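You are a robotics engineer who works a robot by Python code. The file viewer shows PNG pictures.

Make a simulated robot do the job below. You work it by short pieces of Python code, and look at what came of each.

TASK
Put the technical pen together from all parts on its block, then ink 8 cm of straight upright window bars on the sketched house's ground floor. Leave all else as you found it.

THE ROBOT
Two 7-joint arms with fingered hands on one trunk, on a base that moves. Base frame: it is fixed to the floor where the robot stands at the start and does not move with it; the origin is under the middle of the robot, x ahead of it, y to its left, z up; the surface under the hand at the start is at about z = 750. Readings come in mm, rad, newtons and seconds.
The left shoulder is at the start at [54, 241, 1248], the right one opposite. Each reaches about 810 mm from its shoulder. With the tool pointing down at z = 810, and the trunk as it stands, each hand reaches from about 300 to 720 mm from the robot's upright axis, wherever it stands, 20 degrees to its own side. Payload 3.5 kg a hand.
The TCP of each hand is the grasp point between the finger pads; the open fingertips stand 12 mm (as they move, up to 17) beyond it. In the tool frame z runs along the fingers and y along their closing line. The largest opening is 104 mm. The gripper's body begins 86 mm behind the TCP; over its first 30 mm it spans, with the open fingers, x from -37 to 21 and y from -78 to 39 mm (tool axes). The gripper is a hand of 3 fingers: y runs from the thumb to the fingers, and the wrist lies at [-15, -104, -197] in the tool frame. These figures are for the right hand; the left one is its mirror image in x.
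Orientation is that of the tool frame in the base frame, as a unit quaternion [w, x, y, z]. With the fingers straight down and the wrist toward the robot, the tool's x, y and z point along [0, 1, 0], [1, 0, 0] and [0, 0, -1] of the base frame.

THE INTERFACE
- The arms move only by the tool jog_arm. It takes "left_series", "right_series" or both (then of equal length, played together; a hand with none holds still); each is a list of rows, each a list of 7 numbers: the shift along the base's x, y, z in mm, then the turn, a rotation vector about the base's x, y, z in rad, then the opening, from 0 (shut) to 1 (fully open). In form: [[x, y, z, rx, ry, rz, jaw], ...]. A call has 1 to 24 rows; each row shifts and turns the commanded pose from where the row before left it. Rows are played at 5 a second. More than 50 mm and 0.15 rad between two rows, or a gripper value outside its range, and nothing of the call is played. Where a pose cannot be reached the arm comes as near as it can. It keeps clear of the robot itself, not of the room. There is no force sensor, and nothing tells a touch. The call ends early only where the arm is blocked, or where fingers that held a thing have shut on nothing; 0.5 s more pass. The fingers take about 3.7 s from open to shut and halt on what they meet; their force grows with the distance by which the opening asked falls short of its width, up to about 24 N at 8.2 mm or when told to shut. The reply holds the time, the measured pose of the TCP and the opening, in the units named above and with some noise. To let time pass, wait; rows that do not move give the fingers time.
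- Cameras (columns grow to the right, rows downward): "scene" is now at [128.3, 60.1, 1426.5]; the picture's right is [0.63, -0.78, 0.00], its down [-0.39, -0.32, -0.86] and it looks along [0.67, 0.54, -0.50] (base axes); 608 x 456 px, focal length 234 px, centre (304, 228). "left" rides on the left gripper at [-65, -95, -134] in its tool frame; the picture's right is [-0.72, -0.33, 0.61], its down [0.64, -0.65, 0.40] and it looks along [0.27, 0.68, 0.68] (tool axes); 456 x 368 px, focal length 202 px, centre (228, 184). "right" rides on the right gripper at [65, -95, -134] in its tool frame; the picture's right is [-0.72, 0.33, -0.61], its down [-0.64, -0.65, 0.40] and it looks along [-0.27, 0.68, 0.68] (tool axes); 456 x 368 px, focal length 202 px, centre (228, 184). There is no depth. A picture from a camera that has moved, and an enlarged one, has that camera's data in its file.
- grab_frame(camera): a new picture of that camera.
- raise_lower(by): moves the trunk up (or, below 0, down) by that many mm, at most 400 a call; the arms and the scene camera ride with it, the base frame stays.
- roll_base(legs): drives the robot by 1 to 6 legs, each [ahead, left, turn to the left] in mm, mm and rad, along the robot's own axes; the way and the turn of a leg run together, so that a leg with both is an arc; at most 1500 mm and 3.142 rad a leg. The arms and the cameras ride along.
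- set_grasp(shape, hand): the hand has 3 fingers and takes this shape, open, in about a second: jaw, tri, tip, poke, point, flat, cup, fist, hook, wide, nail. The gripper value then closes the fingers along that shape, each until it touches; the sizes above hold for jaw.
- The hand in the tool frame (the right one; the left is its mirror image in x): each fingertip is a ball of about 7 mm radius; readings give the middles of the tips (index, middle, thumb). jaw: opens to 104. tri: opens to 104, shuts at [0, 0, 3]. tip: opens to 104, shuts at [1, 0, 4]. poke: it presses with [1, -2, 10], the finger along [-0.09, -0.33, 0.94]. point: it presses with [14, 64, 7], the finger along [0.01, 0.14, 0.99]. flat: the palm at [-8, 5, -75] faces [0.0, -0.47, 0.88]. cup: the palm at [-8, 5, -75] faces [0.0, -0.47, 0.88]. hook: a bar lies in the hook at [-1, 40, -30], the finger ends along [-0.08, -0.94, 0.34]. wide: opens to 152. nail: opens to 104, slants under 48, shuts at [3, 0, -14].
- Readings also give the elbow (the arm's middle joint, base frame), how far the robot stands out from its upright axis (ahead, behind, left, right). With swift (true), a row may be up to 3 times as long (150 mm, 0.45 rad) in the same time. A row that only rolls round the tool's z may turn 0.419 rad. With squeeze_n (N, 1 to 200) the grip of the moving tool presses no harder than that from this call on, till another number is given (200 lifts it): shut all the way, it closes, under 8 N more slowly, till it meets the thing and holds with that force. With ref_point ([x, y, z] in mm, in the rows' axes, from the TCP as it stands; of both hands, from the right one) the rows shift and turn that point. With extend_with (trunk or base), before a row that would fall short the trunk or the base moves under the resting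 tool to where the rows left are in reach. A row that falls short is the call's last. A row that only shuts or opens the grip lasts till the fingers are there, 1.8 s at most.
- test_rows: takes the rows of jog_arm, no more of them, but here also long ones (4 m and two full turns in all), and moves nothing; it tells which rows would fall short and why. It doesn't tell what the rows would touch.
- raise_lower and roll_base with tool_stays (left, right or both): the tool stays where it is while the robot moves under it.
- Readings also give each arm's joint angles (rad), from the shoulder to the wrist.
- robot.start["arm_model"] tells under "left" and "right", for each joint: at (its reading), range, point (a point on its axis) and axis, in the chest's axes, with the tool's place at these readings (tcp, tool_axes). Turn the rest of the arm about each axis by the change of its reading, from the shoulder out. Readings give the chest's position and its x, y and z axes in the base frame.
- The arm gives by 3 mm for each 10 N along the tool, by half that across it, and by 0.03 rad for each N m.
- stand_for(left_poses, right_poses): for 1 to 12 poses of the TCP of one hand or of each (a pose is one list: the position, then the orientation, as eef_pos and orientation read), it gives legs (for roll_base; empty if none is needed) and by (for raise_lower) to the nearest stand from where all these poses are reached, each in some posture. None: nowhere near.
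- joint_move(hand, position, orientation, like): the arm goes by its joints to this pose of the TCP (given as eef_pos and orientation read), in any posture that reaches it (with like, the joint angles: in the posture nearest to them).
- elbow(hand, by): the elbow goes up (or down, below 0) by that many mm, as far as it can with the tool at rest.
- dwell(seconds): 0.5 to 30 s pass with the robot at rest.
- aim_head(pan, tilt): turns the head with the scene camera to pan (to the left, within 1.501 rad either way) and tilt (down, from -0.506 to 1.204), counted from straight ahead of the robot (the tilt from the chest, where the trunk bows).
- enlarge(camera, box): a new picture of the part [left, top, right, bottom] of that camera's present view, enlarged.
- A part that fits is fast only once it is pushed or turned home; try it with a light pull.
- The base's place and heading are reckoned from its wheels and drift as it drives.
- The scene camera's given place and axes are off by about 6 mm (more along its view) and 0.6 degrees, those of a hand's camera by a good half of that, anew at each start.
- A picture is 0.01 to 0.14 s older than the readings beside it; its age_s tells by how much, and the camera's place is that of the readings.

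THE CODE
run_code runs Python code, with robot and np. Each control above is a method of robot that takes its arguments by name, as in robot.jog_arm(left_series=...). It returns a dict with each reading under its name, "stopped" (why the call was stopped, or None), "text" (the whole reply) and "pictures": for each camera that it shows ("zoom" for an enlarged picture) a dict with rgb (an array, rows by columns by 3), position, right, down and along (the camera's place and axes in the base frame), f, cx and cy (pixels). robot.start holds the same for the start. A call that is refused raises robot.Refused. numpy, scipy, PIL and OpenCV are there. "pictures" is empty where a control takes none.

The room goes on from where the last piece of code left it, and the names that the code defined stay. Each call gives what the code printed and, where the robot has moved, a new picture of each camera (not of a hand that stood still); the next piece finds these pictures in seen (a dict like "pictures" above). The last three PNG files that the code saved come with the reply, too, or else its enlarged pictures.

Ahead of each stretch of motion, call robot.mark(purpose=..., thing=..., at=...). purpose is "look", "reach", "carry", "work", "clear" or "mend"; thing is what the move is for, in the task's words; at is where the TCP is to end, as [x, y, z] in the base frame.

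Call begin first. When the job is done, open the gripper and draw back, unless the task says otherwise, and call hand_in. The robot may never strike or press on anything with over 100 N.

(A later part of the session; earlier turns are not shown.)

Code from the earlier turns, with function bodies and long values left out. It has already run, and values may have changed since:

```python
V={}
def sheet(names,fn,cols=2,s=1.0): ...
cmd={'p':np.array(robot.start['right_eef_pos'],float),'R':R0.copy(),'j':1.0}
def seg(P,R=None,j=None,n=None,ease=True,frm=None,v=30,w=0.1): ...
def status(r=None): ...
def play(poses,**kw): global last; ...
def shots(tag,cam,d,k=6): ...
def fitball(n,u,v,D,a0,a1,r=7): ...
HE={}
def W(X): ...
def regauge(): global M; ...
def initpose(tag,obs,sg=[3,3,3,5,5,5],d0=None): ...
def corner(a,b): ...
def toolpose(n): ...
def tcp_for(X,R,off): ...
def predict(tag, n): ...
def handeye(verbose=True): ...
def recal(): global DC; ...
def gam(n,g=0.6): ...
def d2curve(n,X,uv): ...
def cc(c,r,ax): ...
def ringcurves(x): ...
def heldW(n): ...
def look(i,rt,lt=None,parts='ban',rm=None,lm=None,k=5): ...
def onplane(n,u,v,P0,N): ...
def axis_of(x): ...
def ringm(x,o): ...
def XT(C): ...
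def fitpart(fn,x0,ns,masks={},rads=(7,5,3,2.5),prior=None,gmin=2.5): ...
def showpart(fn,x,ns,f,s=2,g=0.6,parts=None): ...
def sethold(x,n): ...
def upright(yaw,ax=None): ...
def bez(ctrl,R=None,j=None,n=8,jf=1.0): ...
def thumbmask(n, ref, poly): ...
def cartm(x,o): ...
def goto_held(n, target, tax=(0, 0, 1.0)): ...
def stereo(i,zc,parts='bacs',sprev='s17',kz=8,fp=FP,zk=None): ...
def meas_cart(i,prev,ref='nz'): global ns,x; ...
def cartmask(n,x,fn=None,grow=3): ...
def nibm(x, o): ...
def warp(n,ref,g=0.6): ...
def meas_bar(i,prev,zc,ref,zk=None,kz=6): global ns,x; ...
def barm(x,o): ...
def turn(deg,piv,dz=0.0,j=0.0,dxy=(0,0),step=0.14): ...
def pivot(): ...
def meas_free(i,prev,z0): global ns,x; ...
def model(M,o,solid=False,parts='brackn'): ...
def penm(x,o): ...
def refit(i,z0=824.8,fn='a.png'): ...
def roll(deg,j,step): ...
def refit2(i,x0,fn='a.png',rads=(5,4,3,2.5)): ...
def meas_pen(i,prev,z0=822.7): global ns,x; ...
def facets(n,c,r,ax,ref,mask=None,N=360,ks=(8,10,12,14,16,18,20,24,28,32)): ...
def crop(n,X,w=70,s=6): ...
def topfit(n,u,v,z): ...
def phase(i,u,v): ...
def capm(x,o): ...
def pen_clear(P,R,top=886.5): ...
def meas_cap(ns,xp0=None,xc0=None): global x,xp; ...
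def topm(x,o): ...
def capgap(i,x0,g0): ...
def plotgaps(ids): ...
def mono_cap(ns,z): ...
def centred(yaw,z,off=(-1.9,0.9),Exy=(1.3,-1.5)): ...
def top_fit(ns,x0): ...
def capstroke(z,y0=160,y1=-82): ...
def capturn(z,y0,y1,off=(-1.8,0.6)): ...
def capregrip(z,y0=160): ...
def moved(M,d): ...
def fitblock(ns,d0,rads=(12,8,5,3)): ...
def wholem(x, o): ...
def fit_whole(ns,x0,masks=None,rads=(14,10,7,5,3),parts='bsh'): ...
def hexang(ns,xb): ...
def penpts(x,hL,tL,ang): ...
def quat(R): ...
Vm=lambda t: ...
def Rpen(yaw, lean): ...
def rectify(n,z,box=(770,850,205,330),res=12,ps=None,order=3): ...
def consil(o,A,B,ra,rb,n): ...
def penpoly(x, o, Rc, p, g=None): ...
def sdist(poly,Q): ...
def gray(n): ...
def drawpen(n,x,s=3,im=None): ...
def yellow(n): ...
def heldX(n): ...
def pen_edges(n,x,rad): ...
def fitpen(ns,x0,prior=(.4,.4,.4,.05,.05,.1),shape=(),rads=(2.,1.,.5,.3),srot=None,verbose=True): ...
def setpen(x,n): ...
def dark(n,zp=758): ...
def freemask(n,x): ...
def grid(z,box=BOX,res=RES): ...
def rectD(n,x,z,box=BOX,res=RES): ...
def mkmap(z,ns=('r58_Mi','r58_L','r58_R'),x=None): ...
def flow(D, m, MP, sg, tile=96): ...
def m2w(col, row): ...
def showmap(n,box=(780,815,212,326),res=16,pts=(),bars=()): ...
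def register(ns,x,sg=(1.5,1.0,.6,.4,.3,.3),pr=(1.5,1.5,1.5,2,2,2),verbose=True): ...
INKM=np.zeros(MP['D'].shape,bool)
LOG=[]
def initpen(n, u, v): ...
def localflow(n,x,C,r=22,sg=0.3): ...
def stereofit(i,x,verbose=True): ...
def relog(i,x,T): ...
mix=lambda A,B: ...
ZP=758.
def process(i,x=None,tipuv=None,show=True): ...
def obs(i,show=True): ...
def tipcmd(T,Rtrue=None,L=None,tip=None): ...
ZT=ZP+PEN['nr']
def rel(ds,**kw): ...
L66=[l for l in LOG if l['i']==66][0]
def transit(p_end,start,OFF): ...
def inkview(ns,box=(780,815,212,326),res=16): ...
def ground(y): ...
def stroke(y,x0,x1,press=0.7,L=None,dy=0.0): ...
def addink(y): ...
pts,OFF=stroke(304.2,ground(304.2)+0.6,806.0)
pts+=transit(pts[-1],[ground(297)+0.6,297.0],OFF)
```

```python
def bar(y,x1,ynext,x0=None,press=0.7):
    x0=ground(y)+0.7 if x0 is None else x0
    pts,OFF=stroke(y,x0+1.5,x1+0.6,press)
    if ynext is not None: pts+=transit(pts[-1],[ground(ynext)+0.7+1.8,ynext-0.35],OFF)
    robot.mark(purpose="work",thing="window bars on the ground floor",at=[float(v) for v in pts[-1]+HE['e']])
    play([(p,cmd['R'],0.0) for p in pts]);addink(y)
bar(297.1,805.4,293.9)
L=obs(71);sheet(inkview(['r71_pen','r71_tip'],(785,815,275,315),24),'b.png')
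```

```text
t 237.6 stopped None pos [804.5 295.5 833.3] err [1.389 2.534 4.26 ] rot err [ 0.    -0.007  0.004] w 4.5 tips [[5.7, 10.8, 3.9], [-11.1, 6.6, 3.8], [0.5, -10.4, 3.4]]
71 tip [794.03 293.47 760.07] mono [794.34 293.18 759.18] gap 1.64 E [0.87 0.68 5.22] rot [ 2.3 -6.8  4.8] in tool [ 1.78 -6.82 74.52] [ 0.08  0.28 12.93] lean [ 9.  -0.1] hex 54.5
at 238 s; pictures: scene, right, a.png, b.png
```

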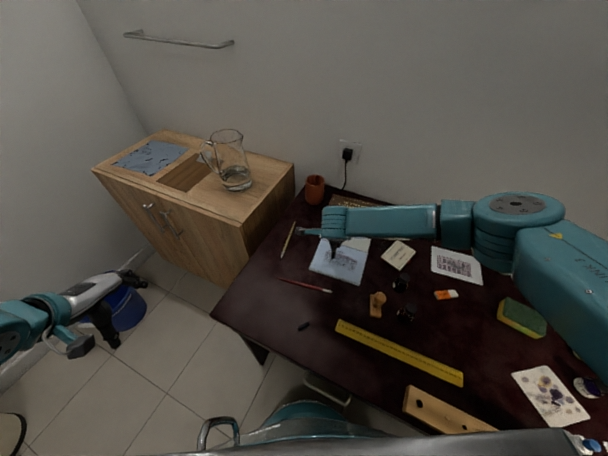

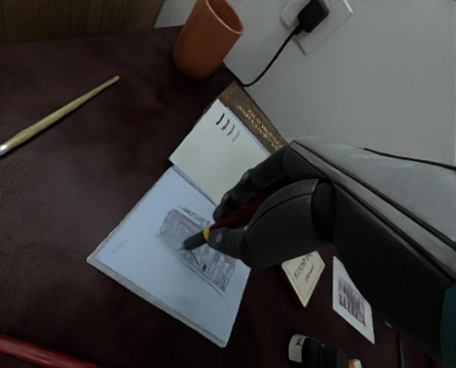

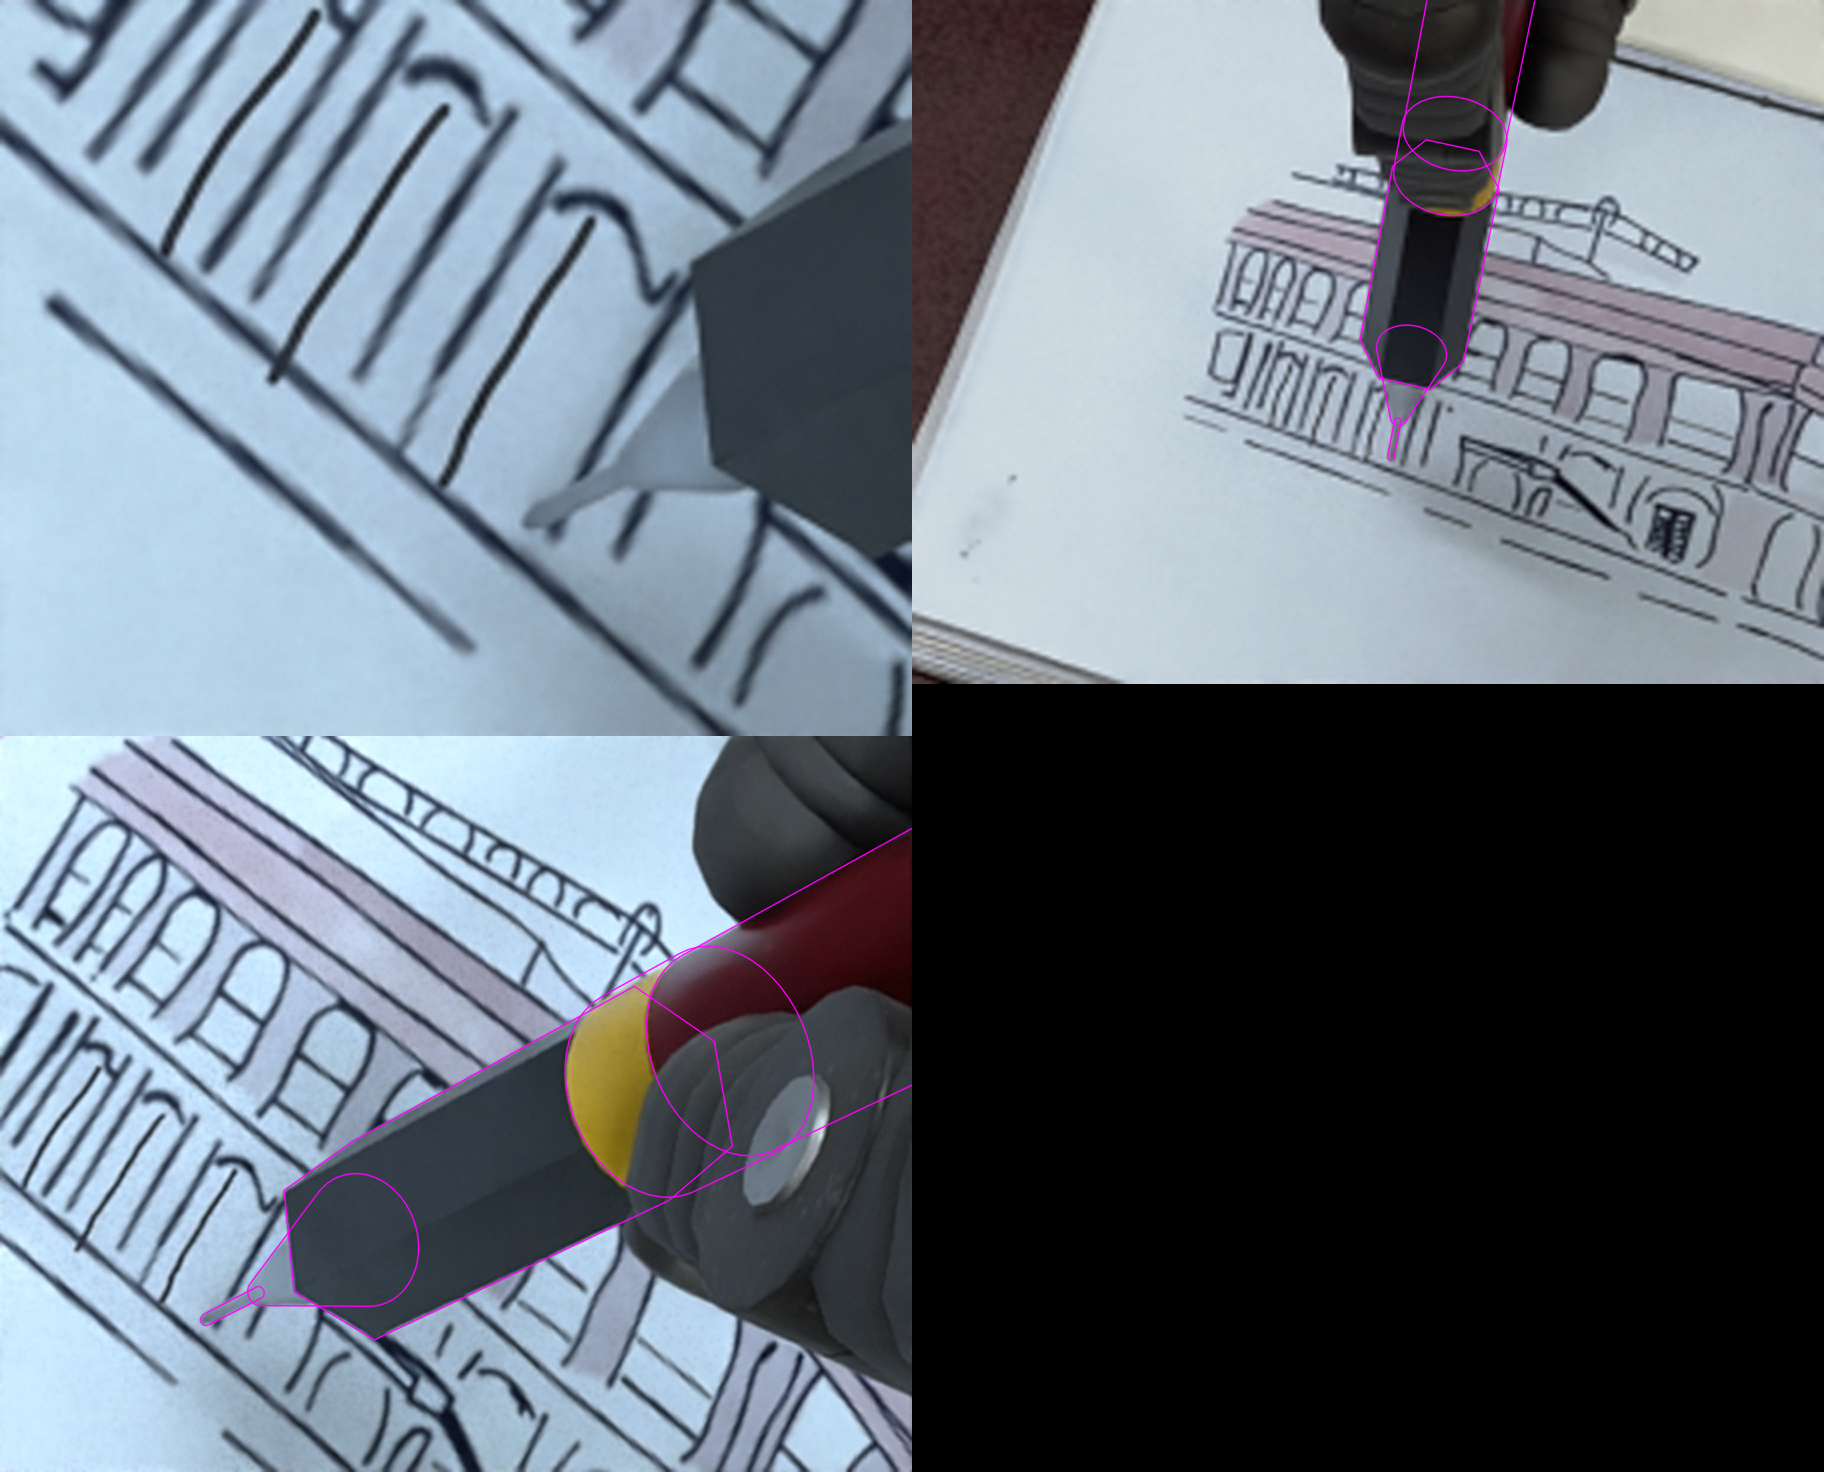

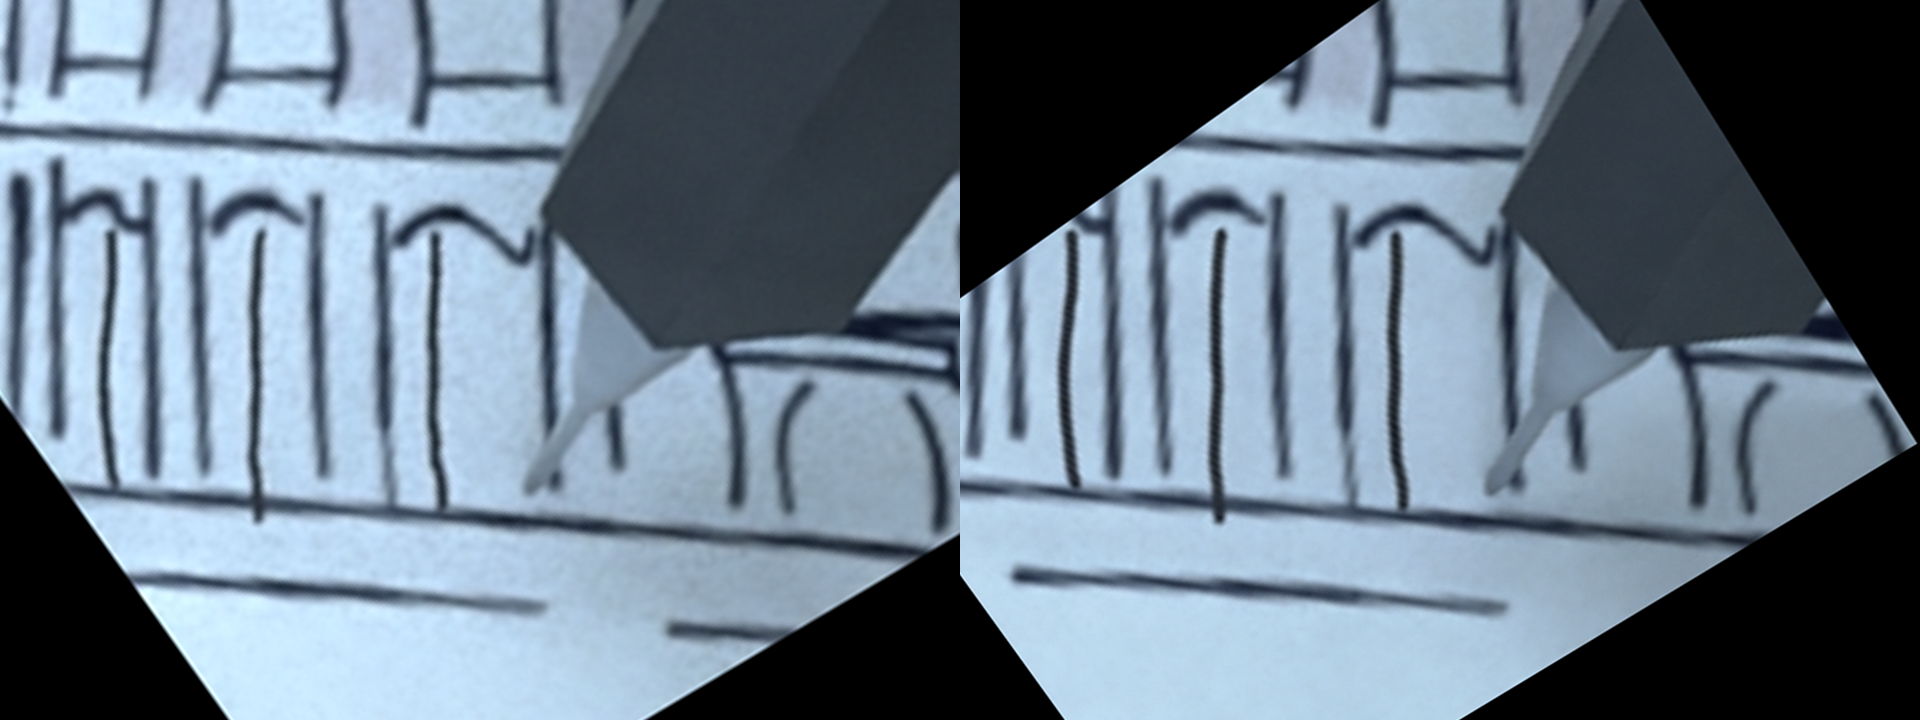

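```python
bar(294.15,804.9,287.3,x0=ground(294)+1.1)
L=obs(72,show=False);print(np.abs(L['tip']-LOG[-2]['tip']))
sheet(inkview(['r72_pen','r72_tip'],(785,815,270,310),24),'b.png')
```

```text
t 241.2 stopped None pos [803.2 287.3 833.4] err [0.745 0.855 4.448] rot err [ 0.    -0.007  0.004] w 4.9 tips [[5.7, 10.8, 3.9], [-11.1, 6.6, 3.8], [0.5, -10.4, 3.4]]
72 tip [793.66 284.31 760.08] mono [794.24 283.78 758.39] gap 1.65 E [-0.27  0.49  5.32] rot [ 2.4 -7.6  4.8] in tool [-0.68 -5.44 74.53] [-0.28  0.23 12.76] lean [7.6 1.9] hex 55.0
[2.459 1.382 0.004]
at 241 s; pictures: scene, right, b.png
```

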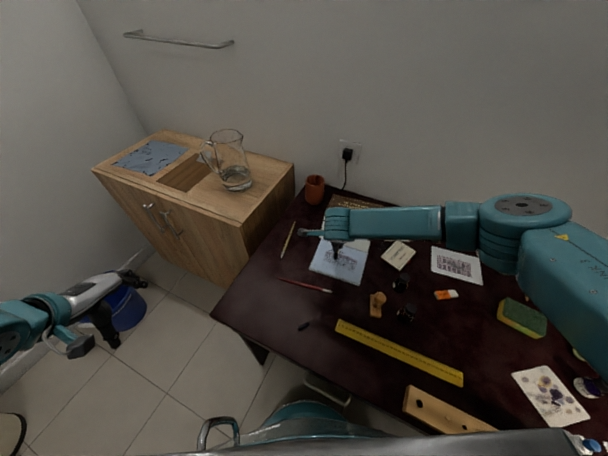

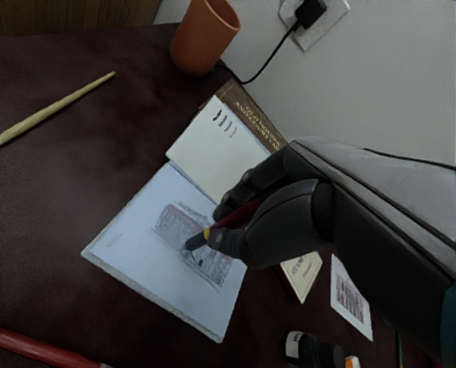

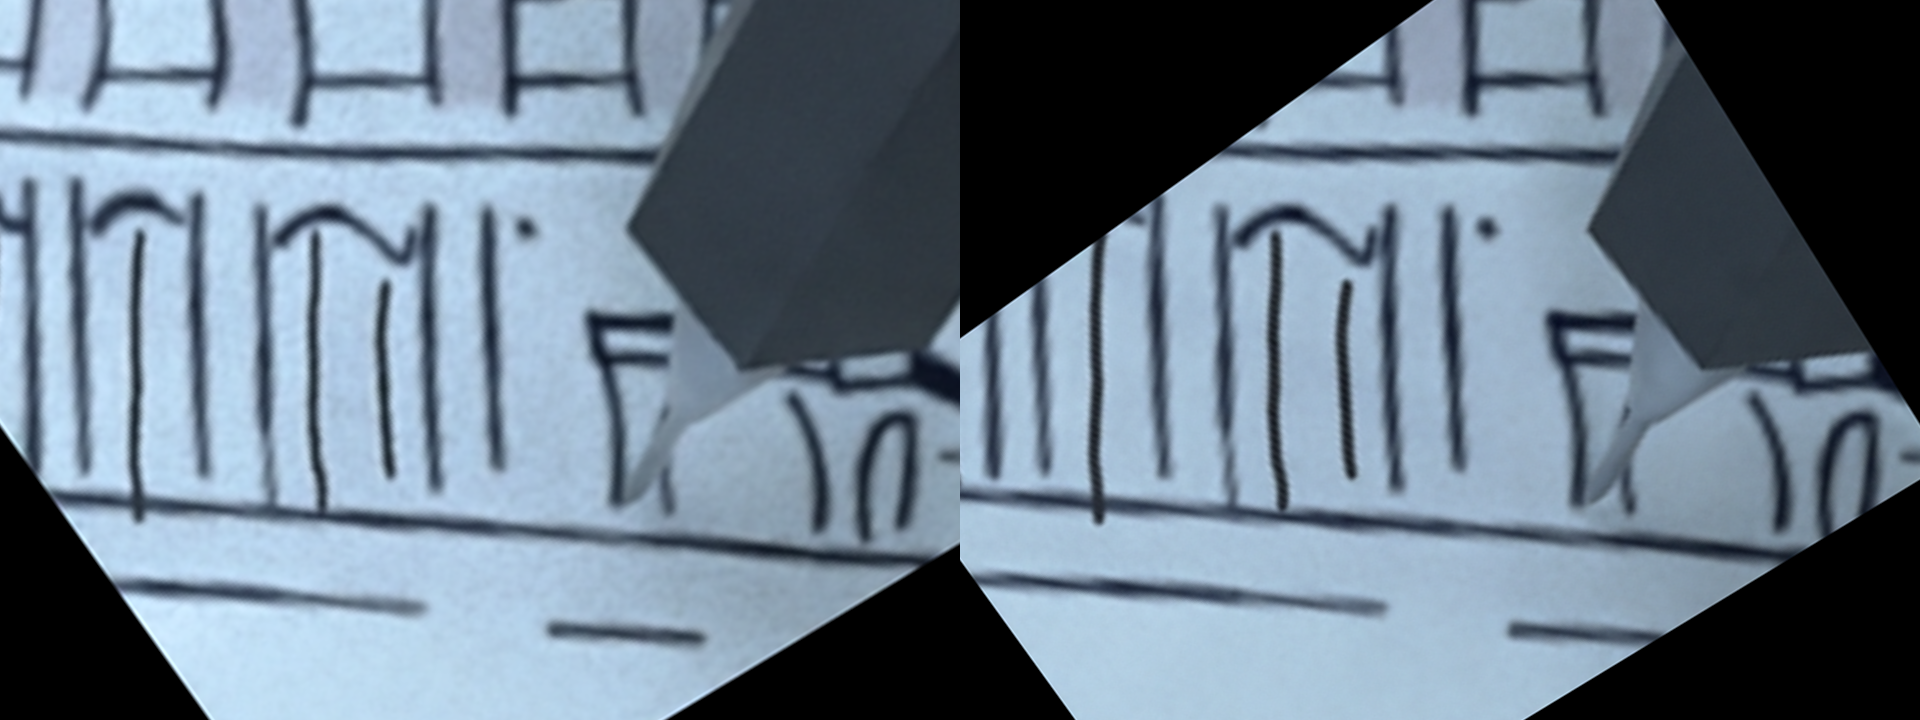

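```python
def realign(y,lean=8.0,x=None):
    RW=Rpen(0,lean);x=ground(y)-1.2 if x is None else x
    Pa,Ra=tipcmd([x-2.4,y,ZT+2.8],RW);Pb,_=tipcmd([x-1.3,y,ZT+2.1],RW);Pc,_=tipcmd([x,y,ZT+1.5],RW)
    return seg(Pa,Ra,0.0,n=3)+[(Pb,Ra,0.0),(Pc,Ra,0.0)]
play(realign(287.4));L=obs(73,show=False)
sheet([drawpen('r73_tip',L['x'],2),drawpen('s73_pen',L['x'],1.5)],'a.png')
```

```text
t 242.5 stopped None pos [801.  287.6 833.2] err [0.235 0.493 4.407] rot err [ 0.    -0.     0.006] w 4.9 tips [[5.7, 10.8, 3.9], [-11.1, 6.0, 2.7], [0.5, -10.4, 3.4]]
73 tip [791.71 286.29 758.93] mono [792.48 285.63 756.54] gap 0.49 E [ 0.01 -0.15  4.5 ] rot [ 2.1 -2.1  7.6] in tool [-1.1  -5.07 74.74] [-0.46  0.33 12.95] lean [8.1 0.3] hex 55.0
at 243 s; pictures: scene, a.png
```

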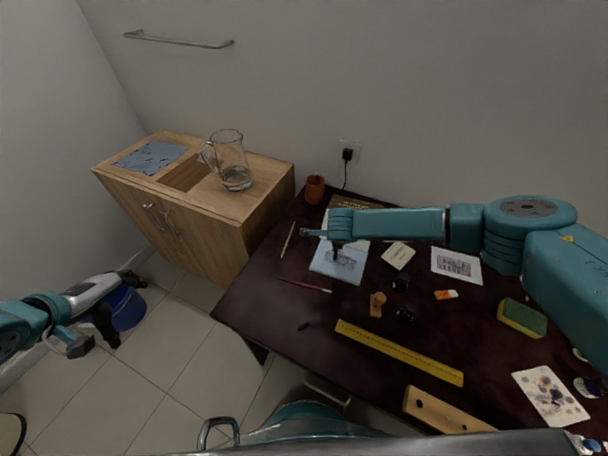

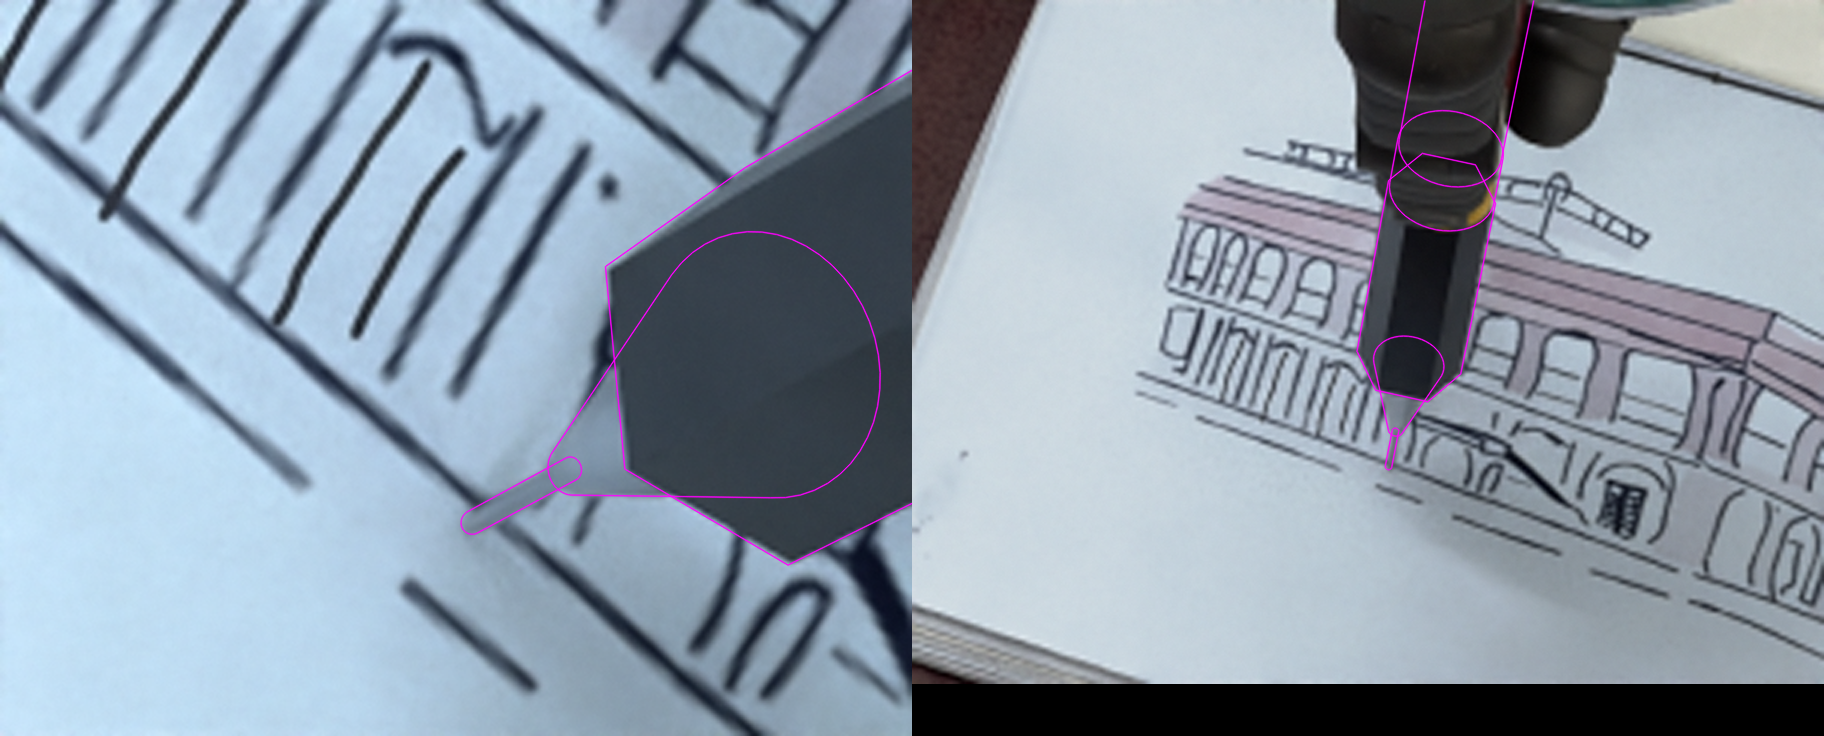

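```python
p0=cmd['p'].copy();T=L['T'];e=807.1-T[0]
ds=[(0.9,0.5,0.2),(1.8,0.6,-0.2),(2.7,0.5,-1.0)]+[(x,0.45,-1.6) for x in np.linspace(3.9,e,8)]+[(e,0.45,-1.6)]
pts=[p0+np.array(d) for d in ds];OFF=p0-np.r_[T[0]+0.3,T[1]+0.6,0.9-0.8]
pts+=transit(pts[-1],[ground(241.6)+1.3,241.5],OFF);print(len(pts))
robot.mark(purpose="work",thing="window bars on the ground floor",at=[float(v) for v in pts[-1]+HE['e']])
play([(p,cmd['R'],0.0) for p in pts]);addink(287.2)
L=obs(74);lo=shots('r74','right',dict(left=[800,295,ZP]),k=6);sheet(inkview([lo[0]],(785,815,270,325),24),'b.png',cols=1)
```

```text
23
t 247.4 stopped None pos [798.  243.6 833.4] err [0.168 1.888 3.407] rot err [ 0.    -0.     0.006] w 4.6 tips [[5.7, 10.8, 3.9], [-10.7, 6.7, 4.0], [0.4, -10.3, 2.7]]
74 tip [788.95 244.14 760.42] mono [789.41 243.74 759.01] gap 1.98 E [0.15 1.36 4.87] rot [ 1.4 -2.5  7.6] in tool [ 0.67 -5.05 74.82] [-0.13  0.05 13.01] lean [ 7.8 -1.1] hex 53.9
at 247 s; pictures: scene, right, a.png, b.png
```

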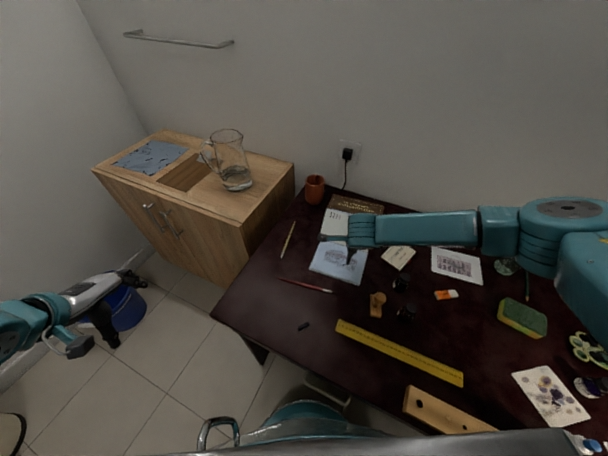

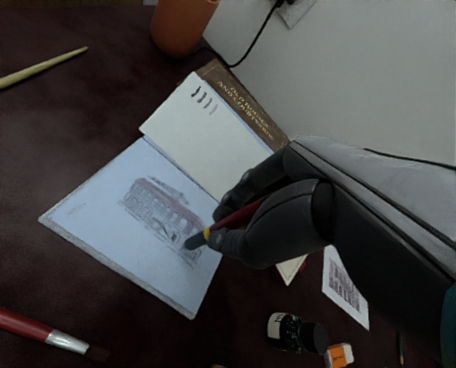

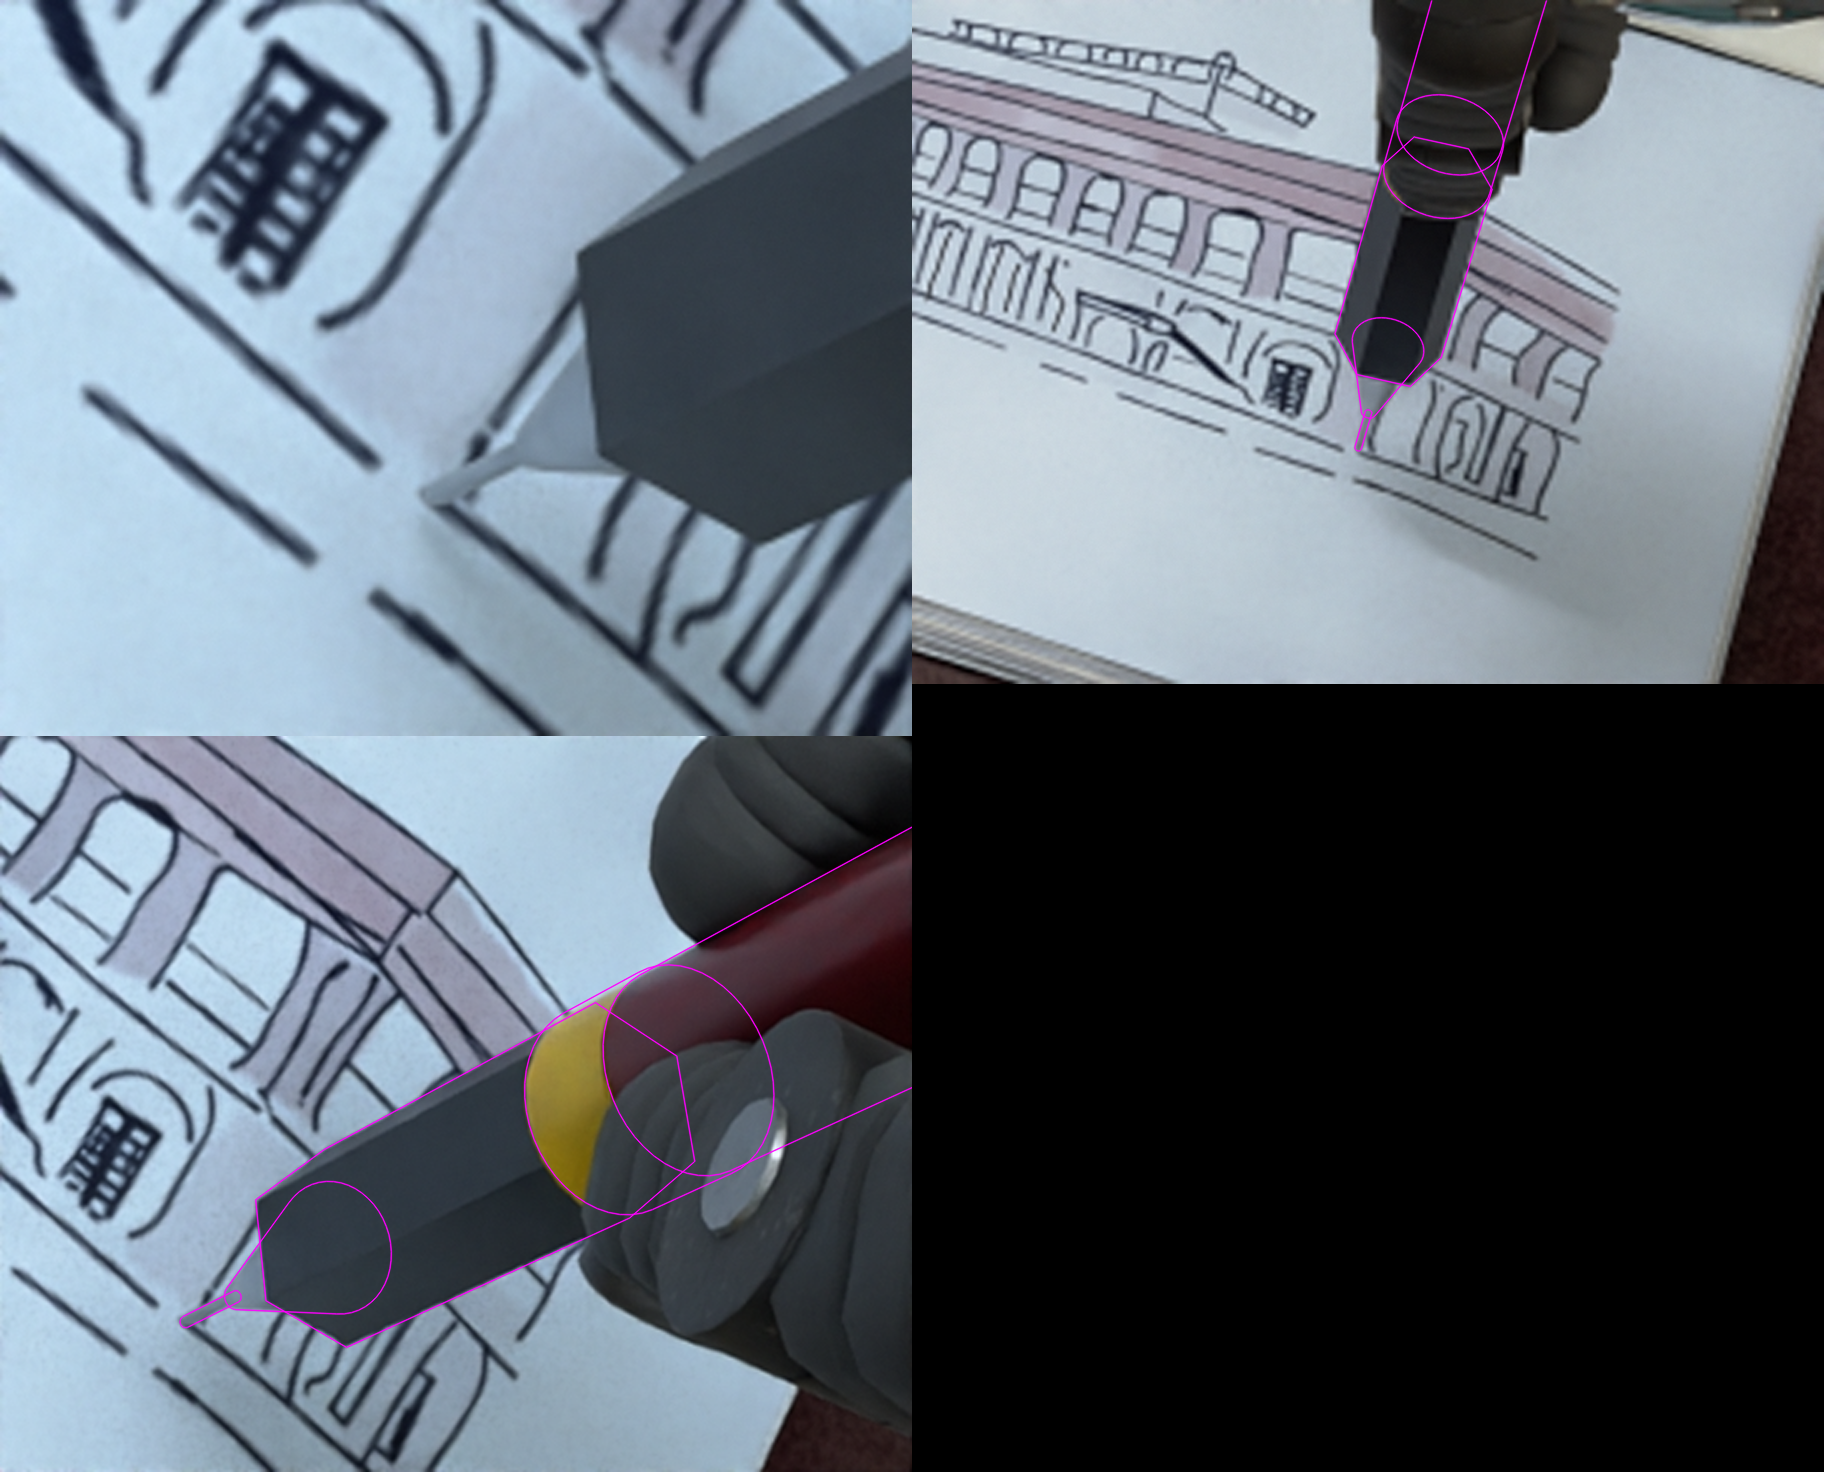

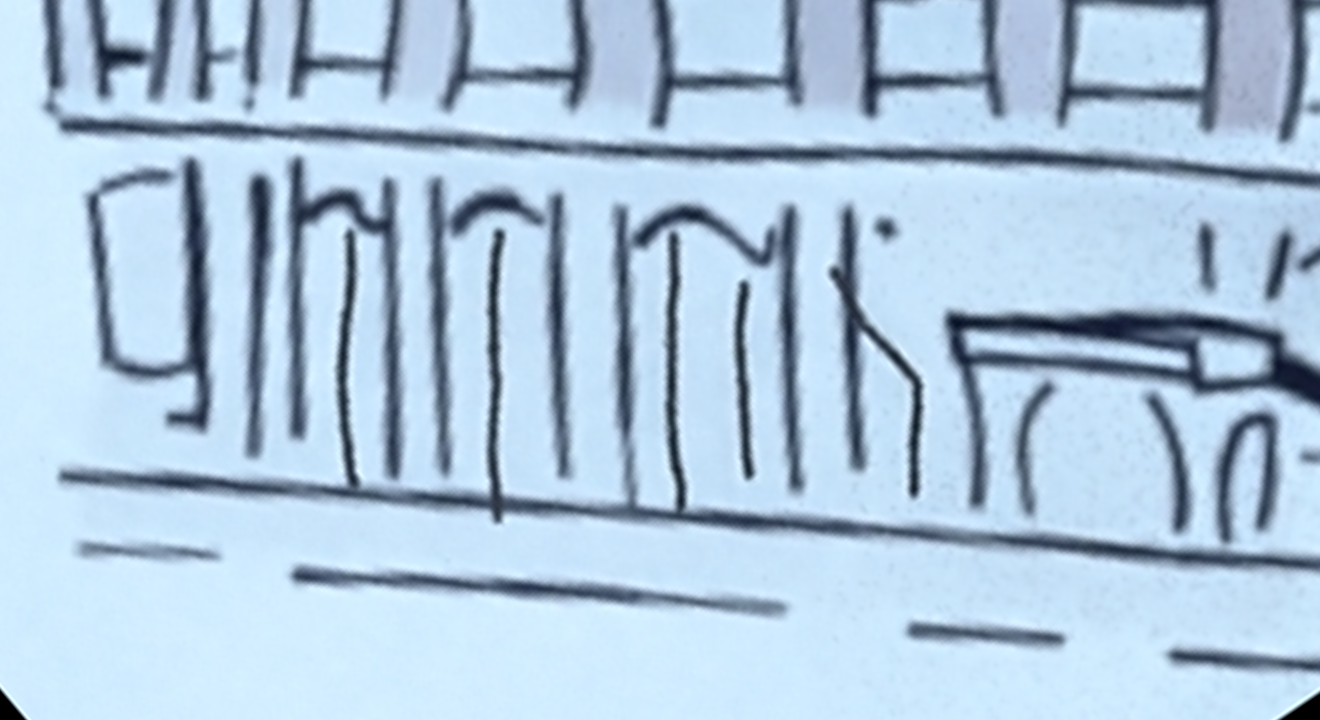

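```python
Gd=grid(ZP);INKM[(np.abs(Gd[...,1]-288.5)<2.5)&(Gd[...,0]>793)&(Gd[...,0]<805)]=True
def shift_to(x,y,gap,n=3):
    L=LOG[-1];d=np.array([x,y,ZT+gap])-L['T'];return rel([d*(k+1)/n for k in range(n)])
shift_to(789.2,241.7,1.9)
L=obs(75,show=False);sheet([drawpen('r75_tip',L['x'],2),drawpen('s75_pen',L['x'],1.5)],'a.png')
```

```text
t 248.4 stopped None pos [797.7 239.3 833.5] err [-0.379  0.026  3.592] rot err [ 0.001 -0.002  0.005] w 4.4 tips [[5.7, 10.8, 3.9], [-10.7, 6.7, 4.0], [0.4, -10.3, 2.7]]
75 tip [788.6  241.24 760.1 ] mono [788.89 241.   759.24] gap 1.67 E [-0.43  0.75  4.8 ] rot [ 1.3 -3.2  7.1] in tool [ 0.82 -5.12 74.99] [-0.3   0.31 13.21] lean [ 8.  -1.3] hex 53.5
at 248 s; pictures: scene, right, a.png
```

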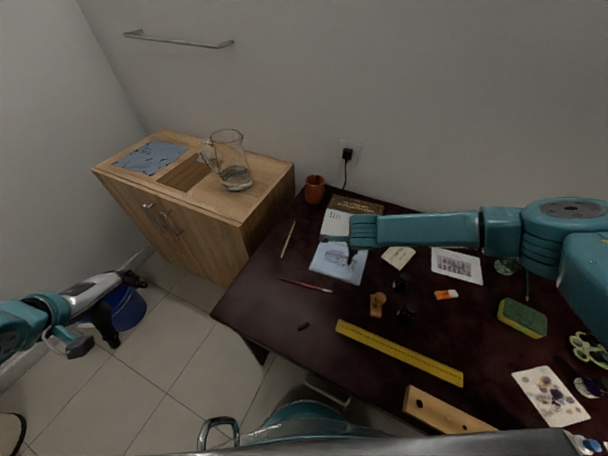

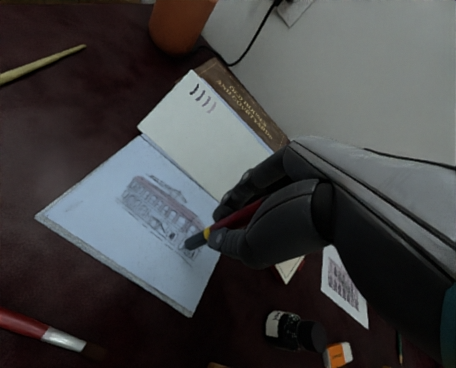

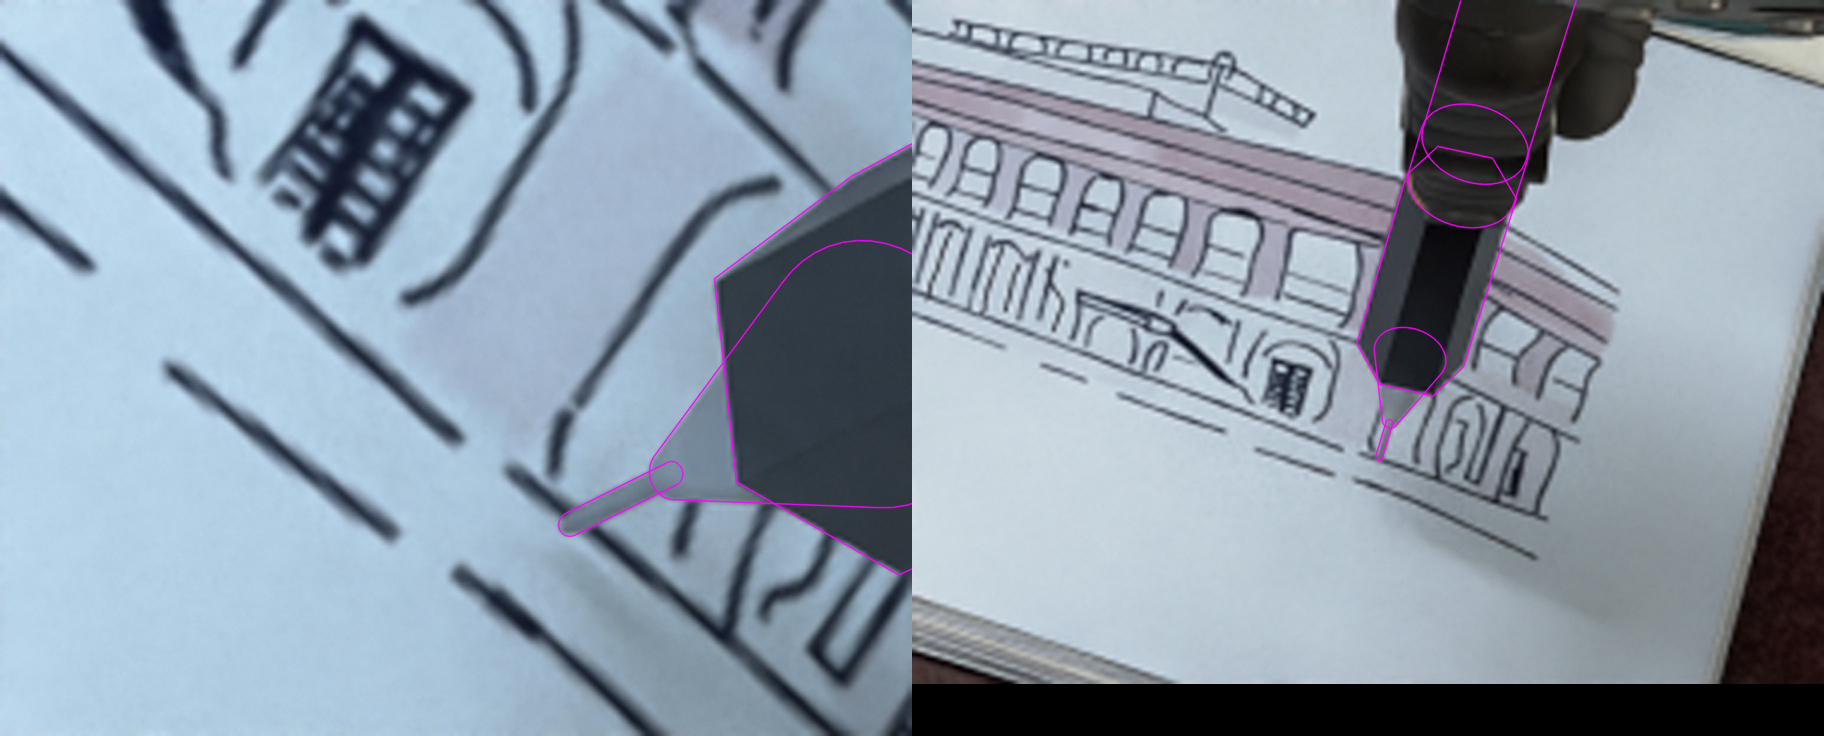

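```python
def tipray(L):
    d=L['tip']-HE['t'];return (HE['t']+d*(74.7-HE['t'][2])/d[2])[:2]
last=robot.dwell(seconds=1.0);status();L=obs(76,show=False)
for l in LOG: print(l['i'],tipray(l).round(2),V['r%d_a'%l['i']]['rd']['tips'].tolist())
sheet([mix(V['r75_pen']['rgb'],warp('r%d_pen'%k,'r75_pen')) for k in (76,74,73,65,61,72)],'a.png',cols=3,s=1.4)
```

```text
t 249.4 stopped None pos [797.8 239.3 833.5] err [-0.279  0.026  3.592] rot err [ 0.001 -0.002  0.005] w 4.4 tips [[5.7, 10.8, 3.9], [-10.7, 6.7, 4.0], [0.4, -10.3, 2.7]]
76 tip [788.73 241.19 760.31] mono [789.02 240.95 759.44] gap 1.88 E [-0.24  0.66  4.84] rot [ 1.2 -3.   7. ] in tool [ 0.87 -5.18 74.82] [-0.21  0.22 13.04] lean [ 8.  -1.3] hex 53.6
59 [ 4.55 -5.65] [[6.1, 10.0, 2.7], [-10.8, 6.4, 3.7], [0.5, -9.2, 2.0]]
60 [ 4.98 -6.67] [[5.7, 10.8, 3.9], [-10.0, 6.8, 5.1], [0.5, -9.2, 2.0]]
61 [ 4.99 -6.66] [[5.7, 10.8, 3.9], [-10.0, 6.8, 5.1], [0.5, -9.2, 2.0]]
62 [ 1.87 -4.94] [[5.7, 10.8, 3.9], [-11.1, 6.6, 3.8], [-0.5, -10.8, 3.4]]
63 [ 1.87 -4.93] [[5.7, 10.8, 3.9], [-11.1, 6.6, 3.8], [-0.5, -10.8, 3.4]]
64 [ 1.87 -4.94] [[5.7, 10.8, 3.9], [-11.1, 6.6, 3.8], [-0.5, -10.8, 3.4]]
65 [ 2.01 -5.03] [[5.7, 10.8, 3.9], [-11.1, 6.6, 3.8], [-0.5, -10.8, 3.4]]
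66 [ 1.77 -4.93] [[5.7, 10.8, 3.9], [-11.1, 6.6, 3.8], [-0.5, -10.8, 3.4]]
67 [ 1.77 -9.33] [[5.7, 10.8, 3.9], [-11.1, 6.6, 3.8], [0.5, -10.4, 3.4]]
68 [ 1.54 -7.84] [[5.7, 10.8, 3.9], [-11.1, 6.6, 3.8], [0.5, -10.4, 3.4]]
69 [ 1.77 -5.85] [[5.7, 10.8, 3.9], [-11.1, 6.6, 3.8], [0.5, -10.4, 3.4]]
70 [ 1.78 -6.28] [[5.7, 10.8, 3.9], [-11.1, 6.6, 3.8], [0.5, -10.4, 3.4]]
71 [ 1.72 -6.75] [[5.7, 10.8, 3.9], [-11.1, 6.6, 3.8], [0.5, -10.4, 3.4]]
72 [-0.74 -5.37] [[5.7, 10.8, 3.9], [-11.1, 6.6, 3.8], [0.5, -10.4, 3.4]]
73 [-1.09 -5.09] [[5.7, 10.8, 3.9], [-11.1, 6.0, 2.7], [0.5, -10.4, 3.4]]
74 [ 0.71 -5.1 ] [[5.7, 10.8, 3.9], [-10.7, 6.7, 4.0], [0.4, -10.3, 2.7]]
75 [ 0.91 -5.24] [[5.7, 10.8, 3.9], [-10.7, 6.7, 4.0], [0.4, -10.3, 2.7]]
76 [ 0.91 -5.23] [[5.7, 10.8, 3.9], [-10.7, 6.7, 4.0], [0.4, -10.3, 2.7]]
at 249 s; pictures: scene, a.png
```

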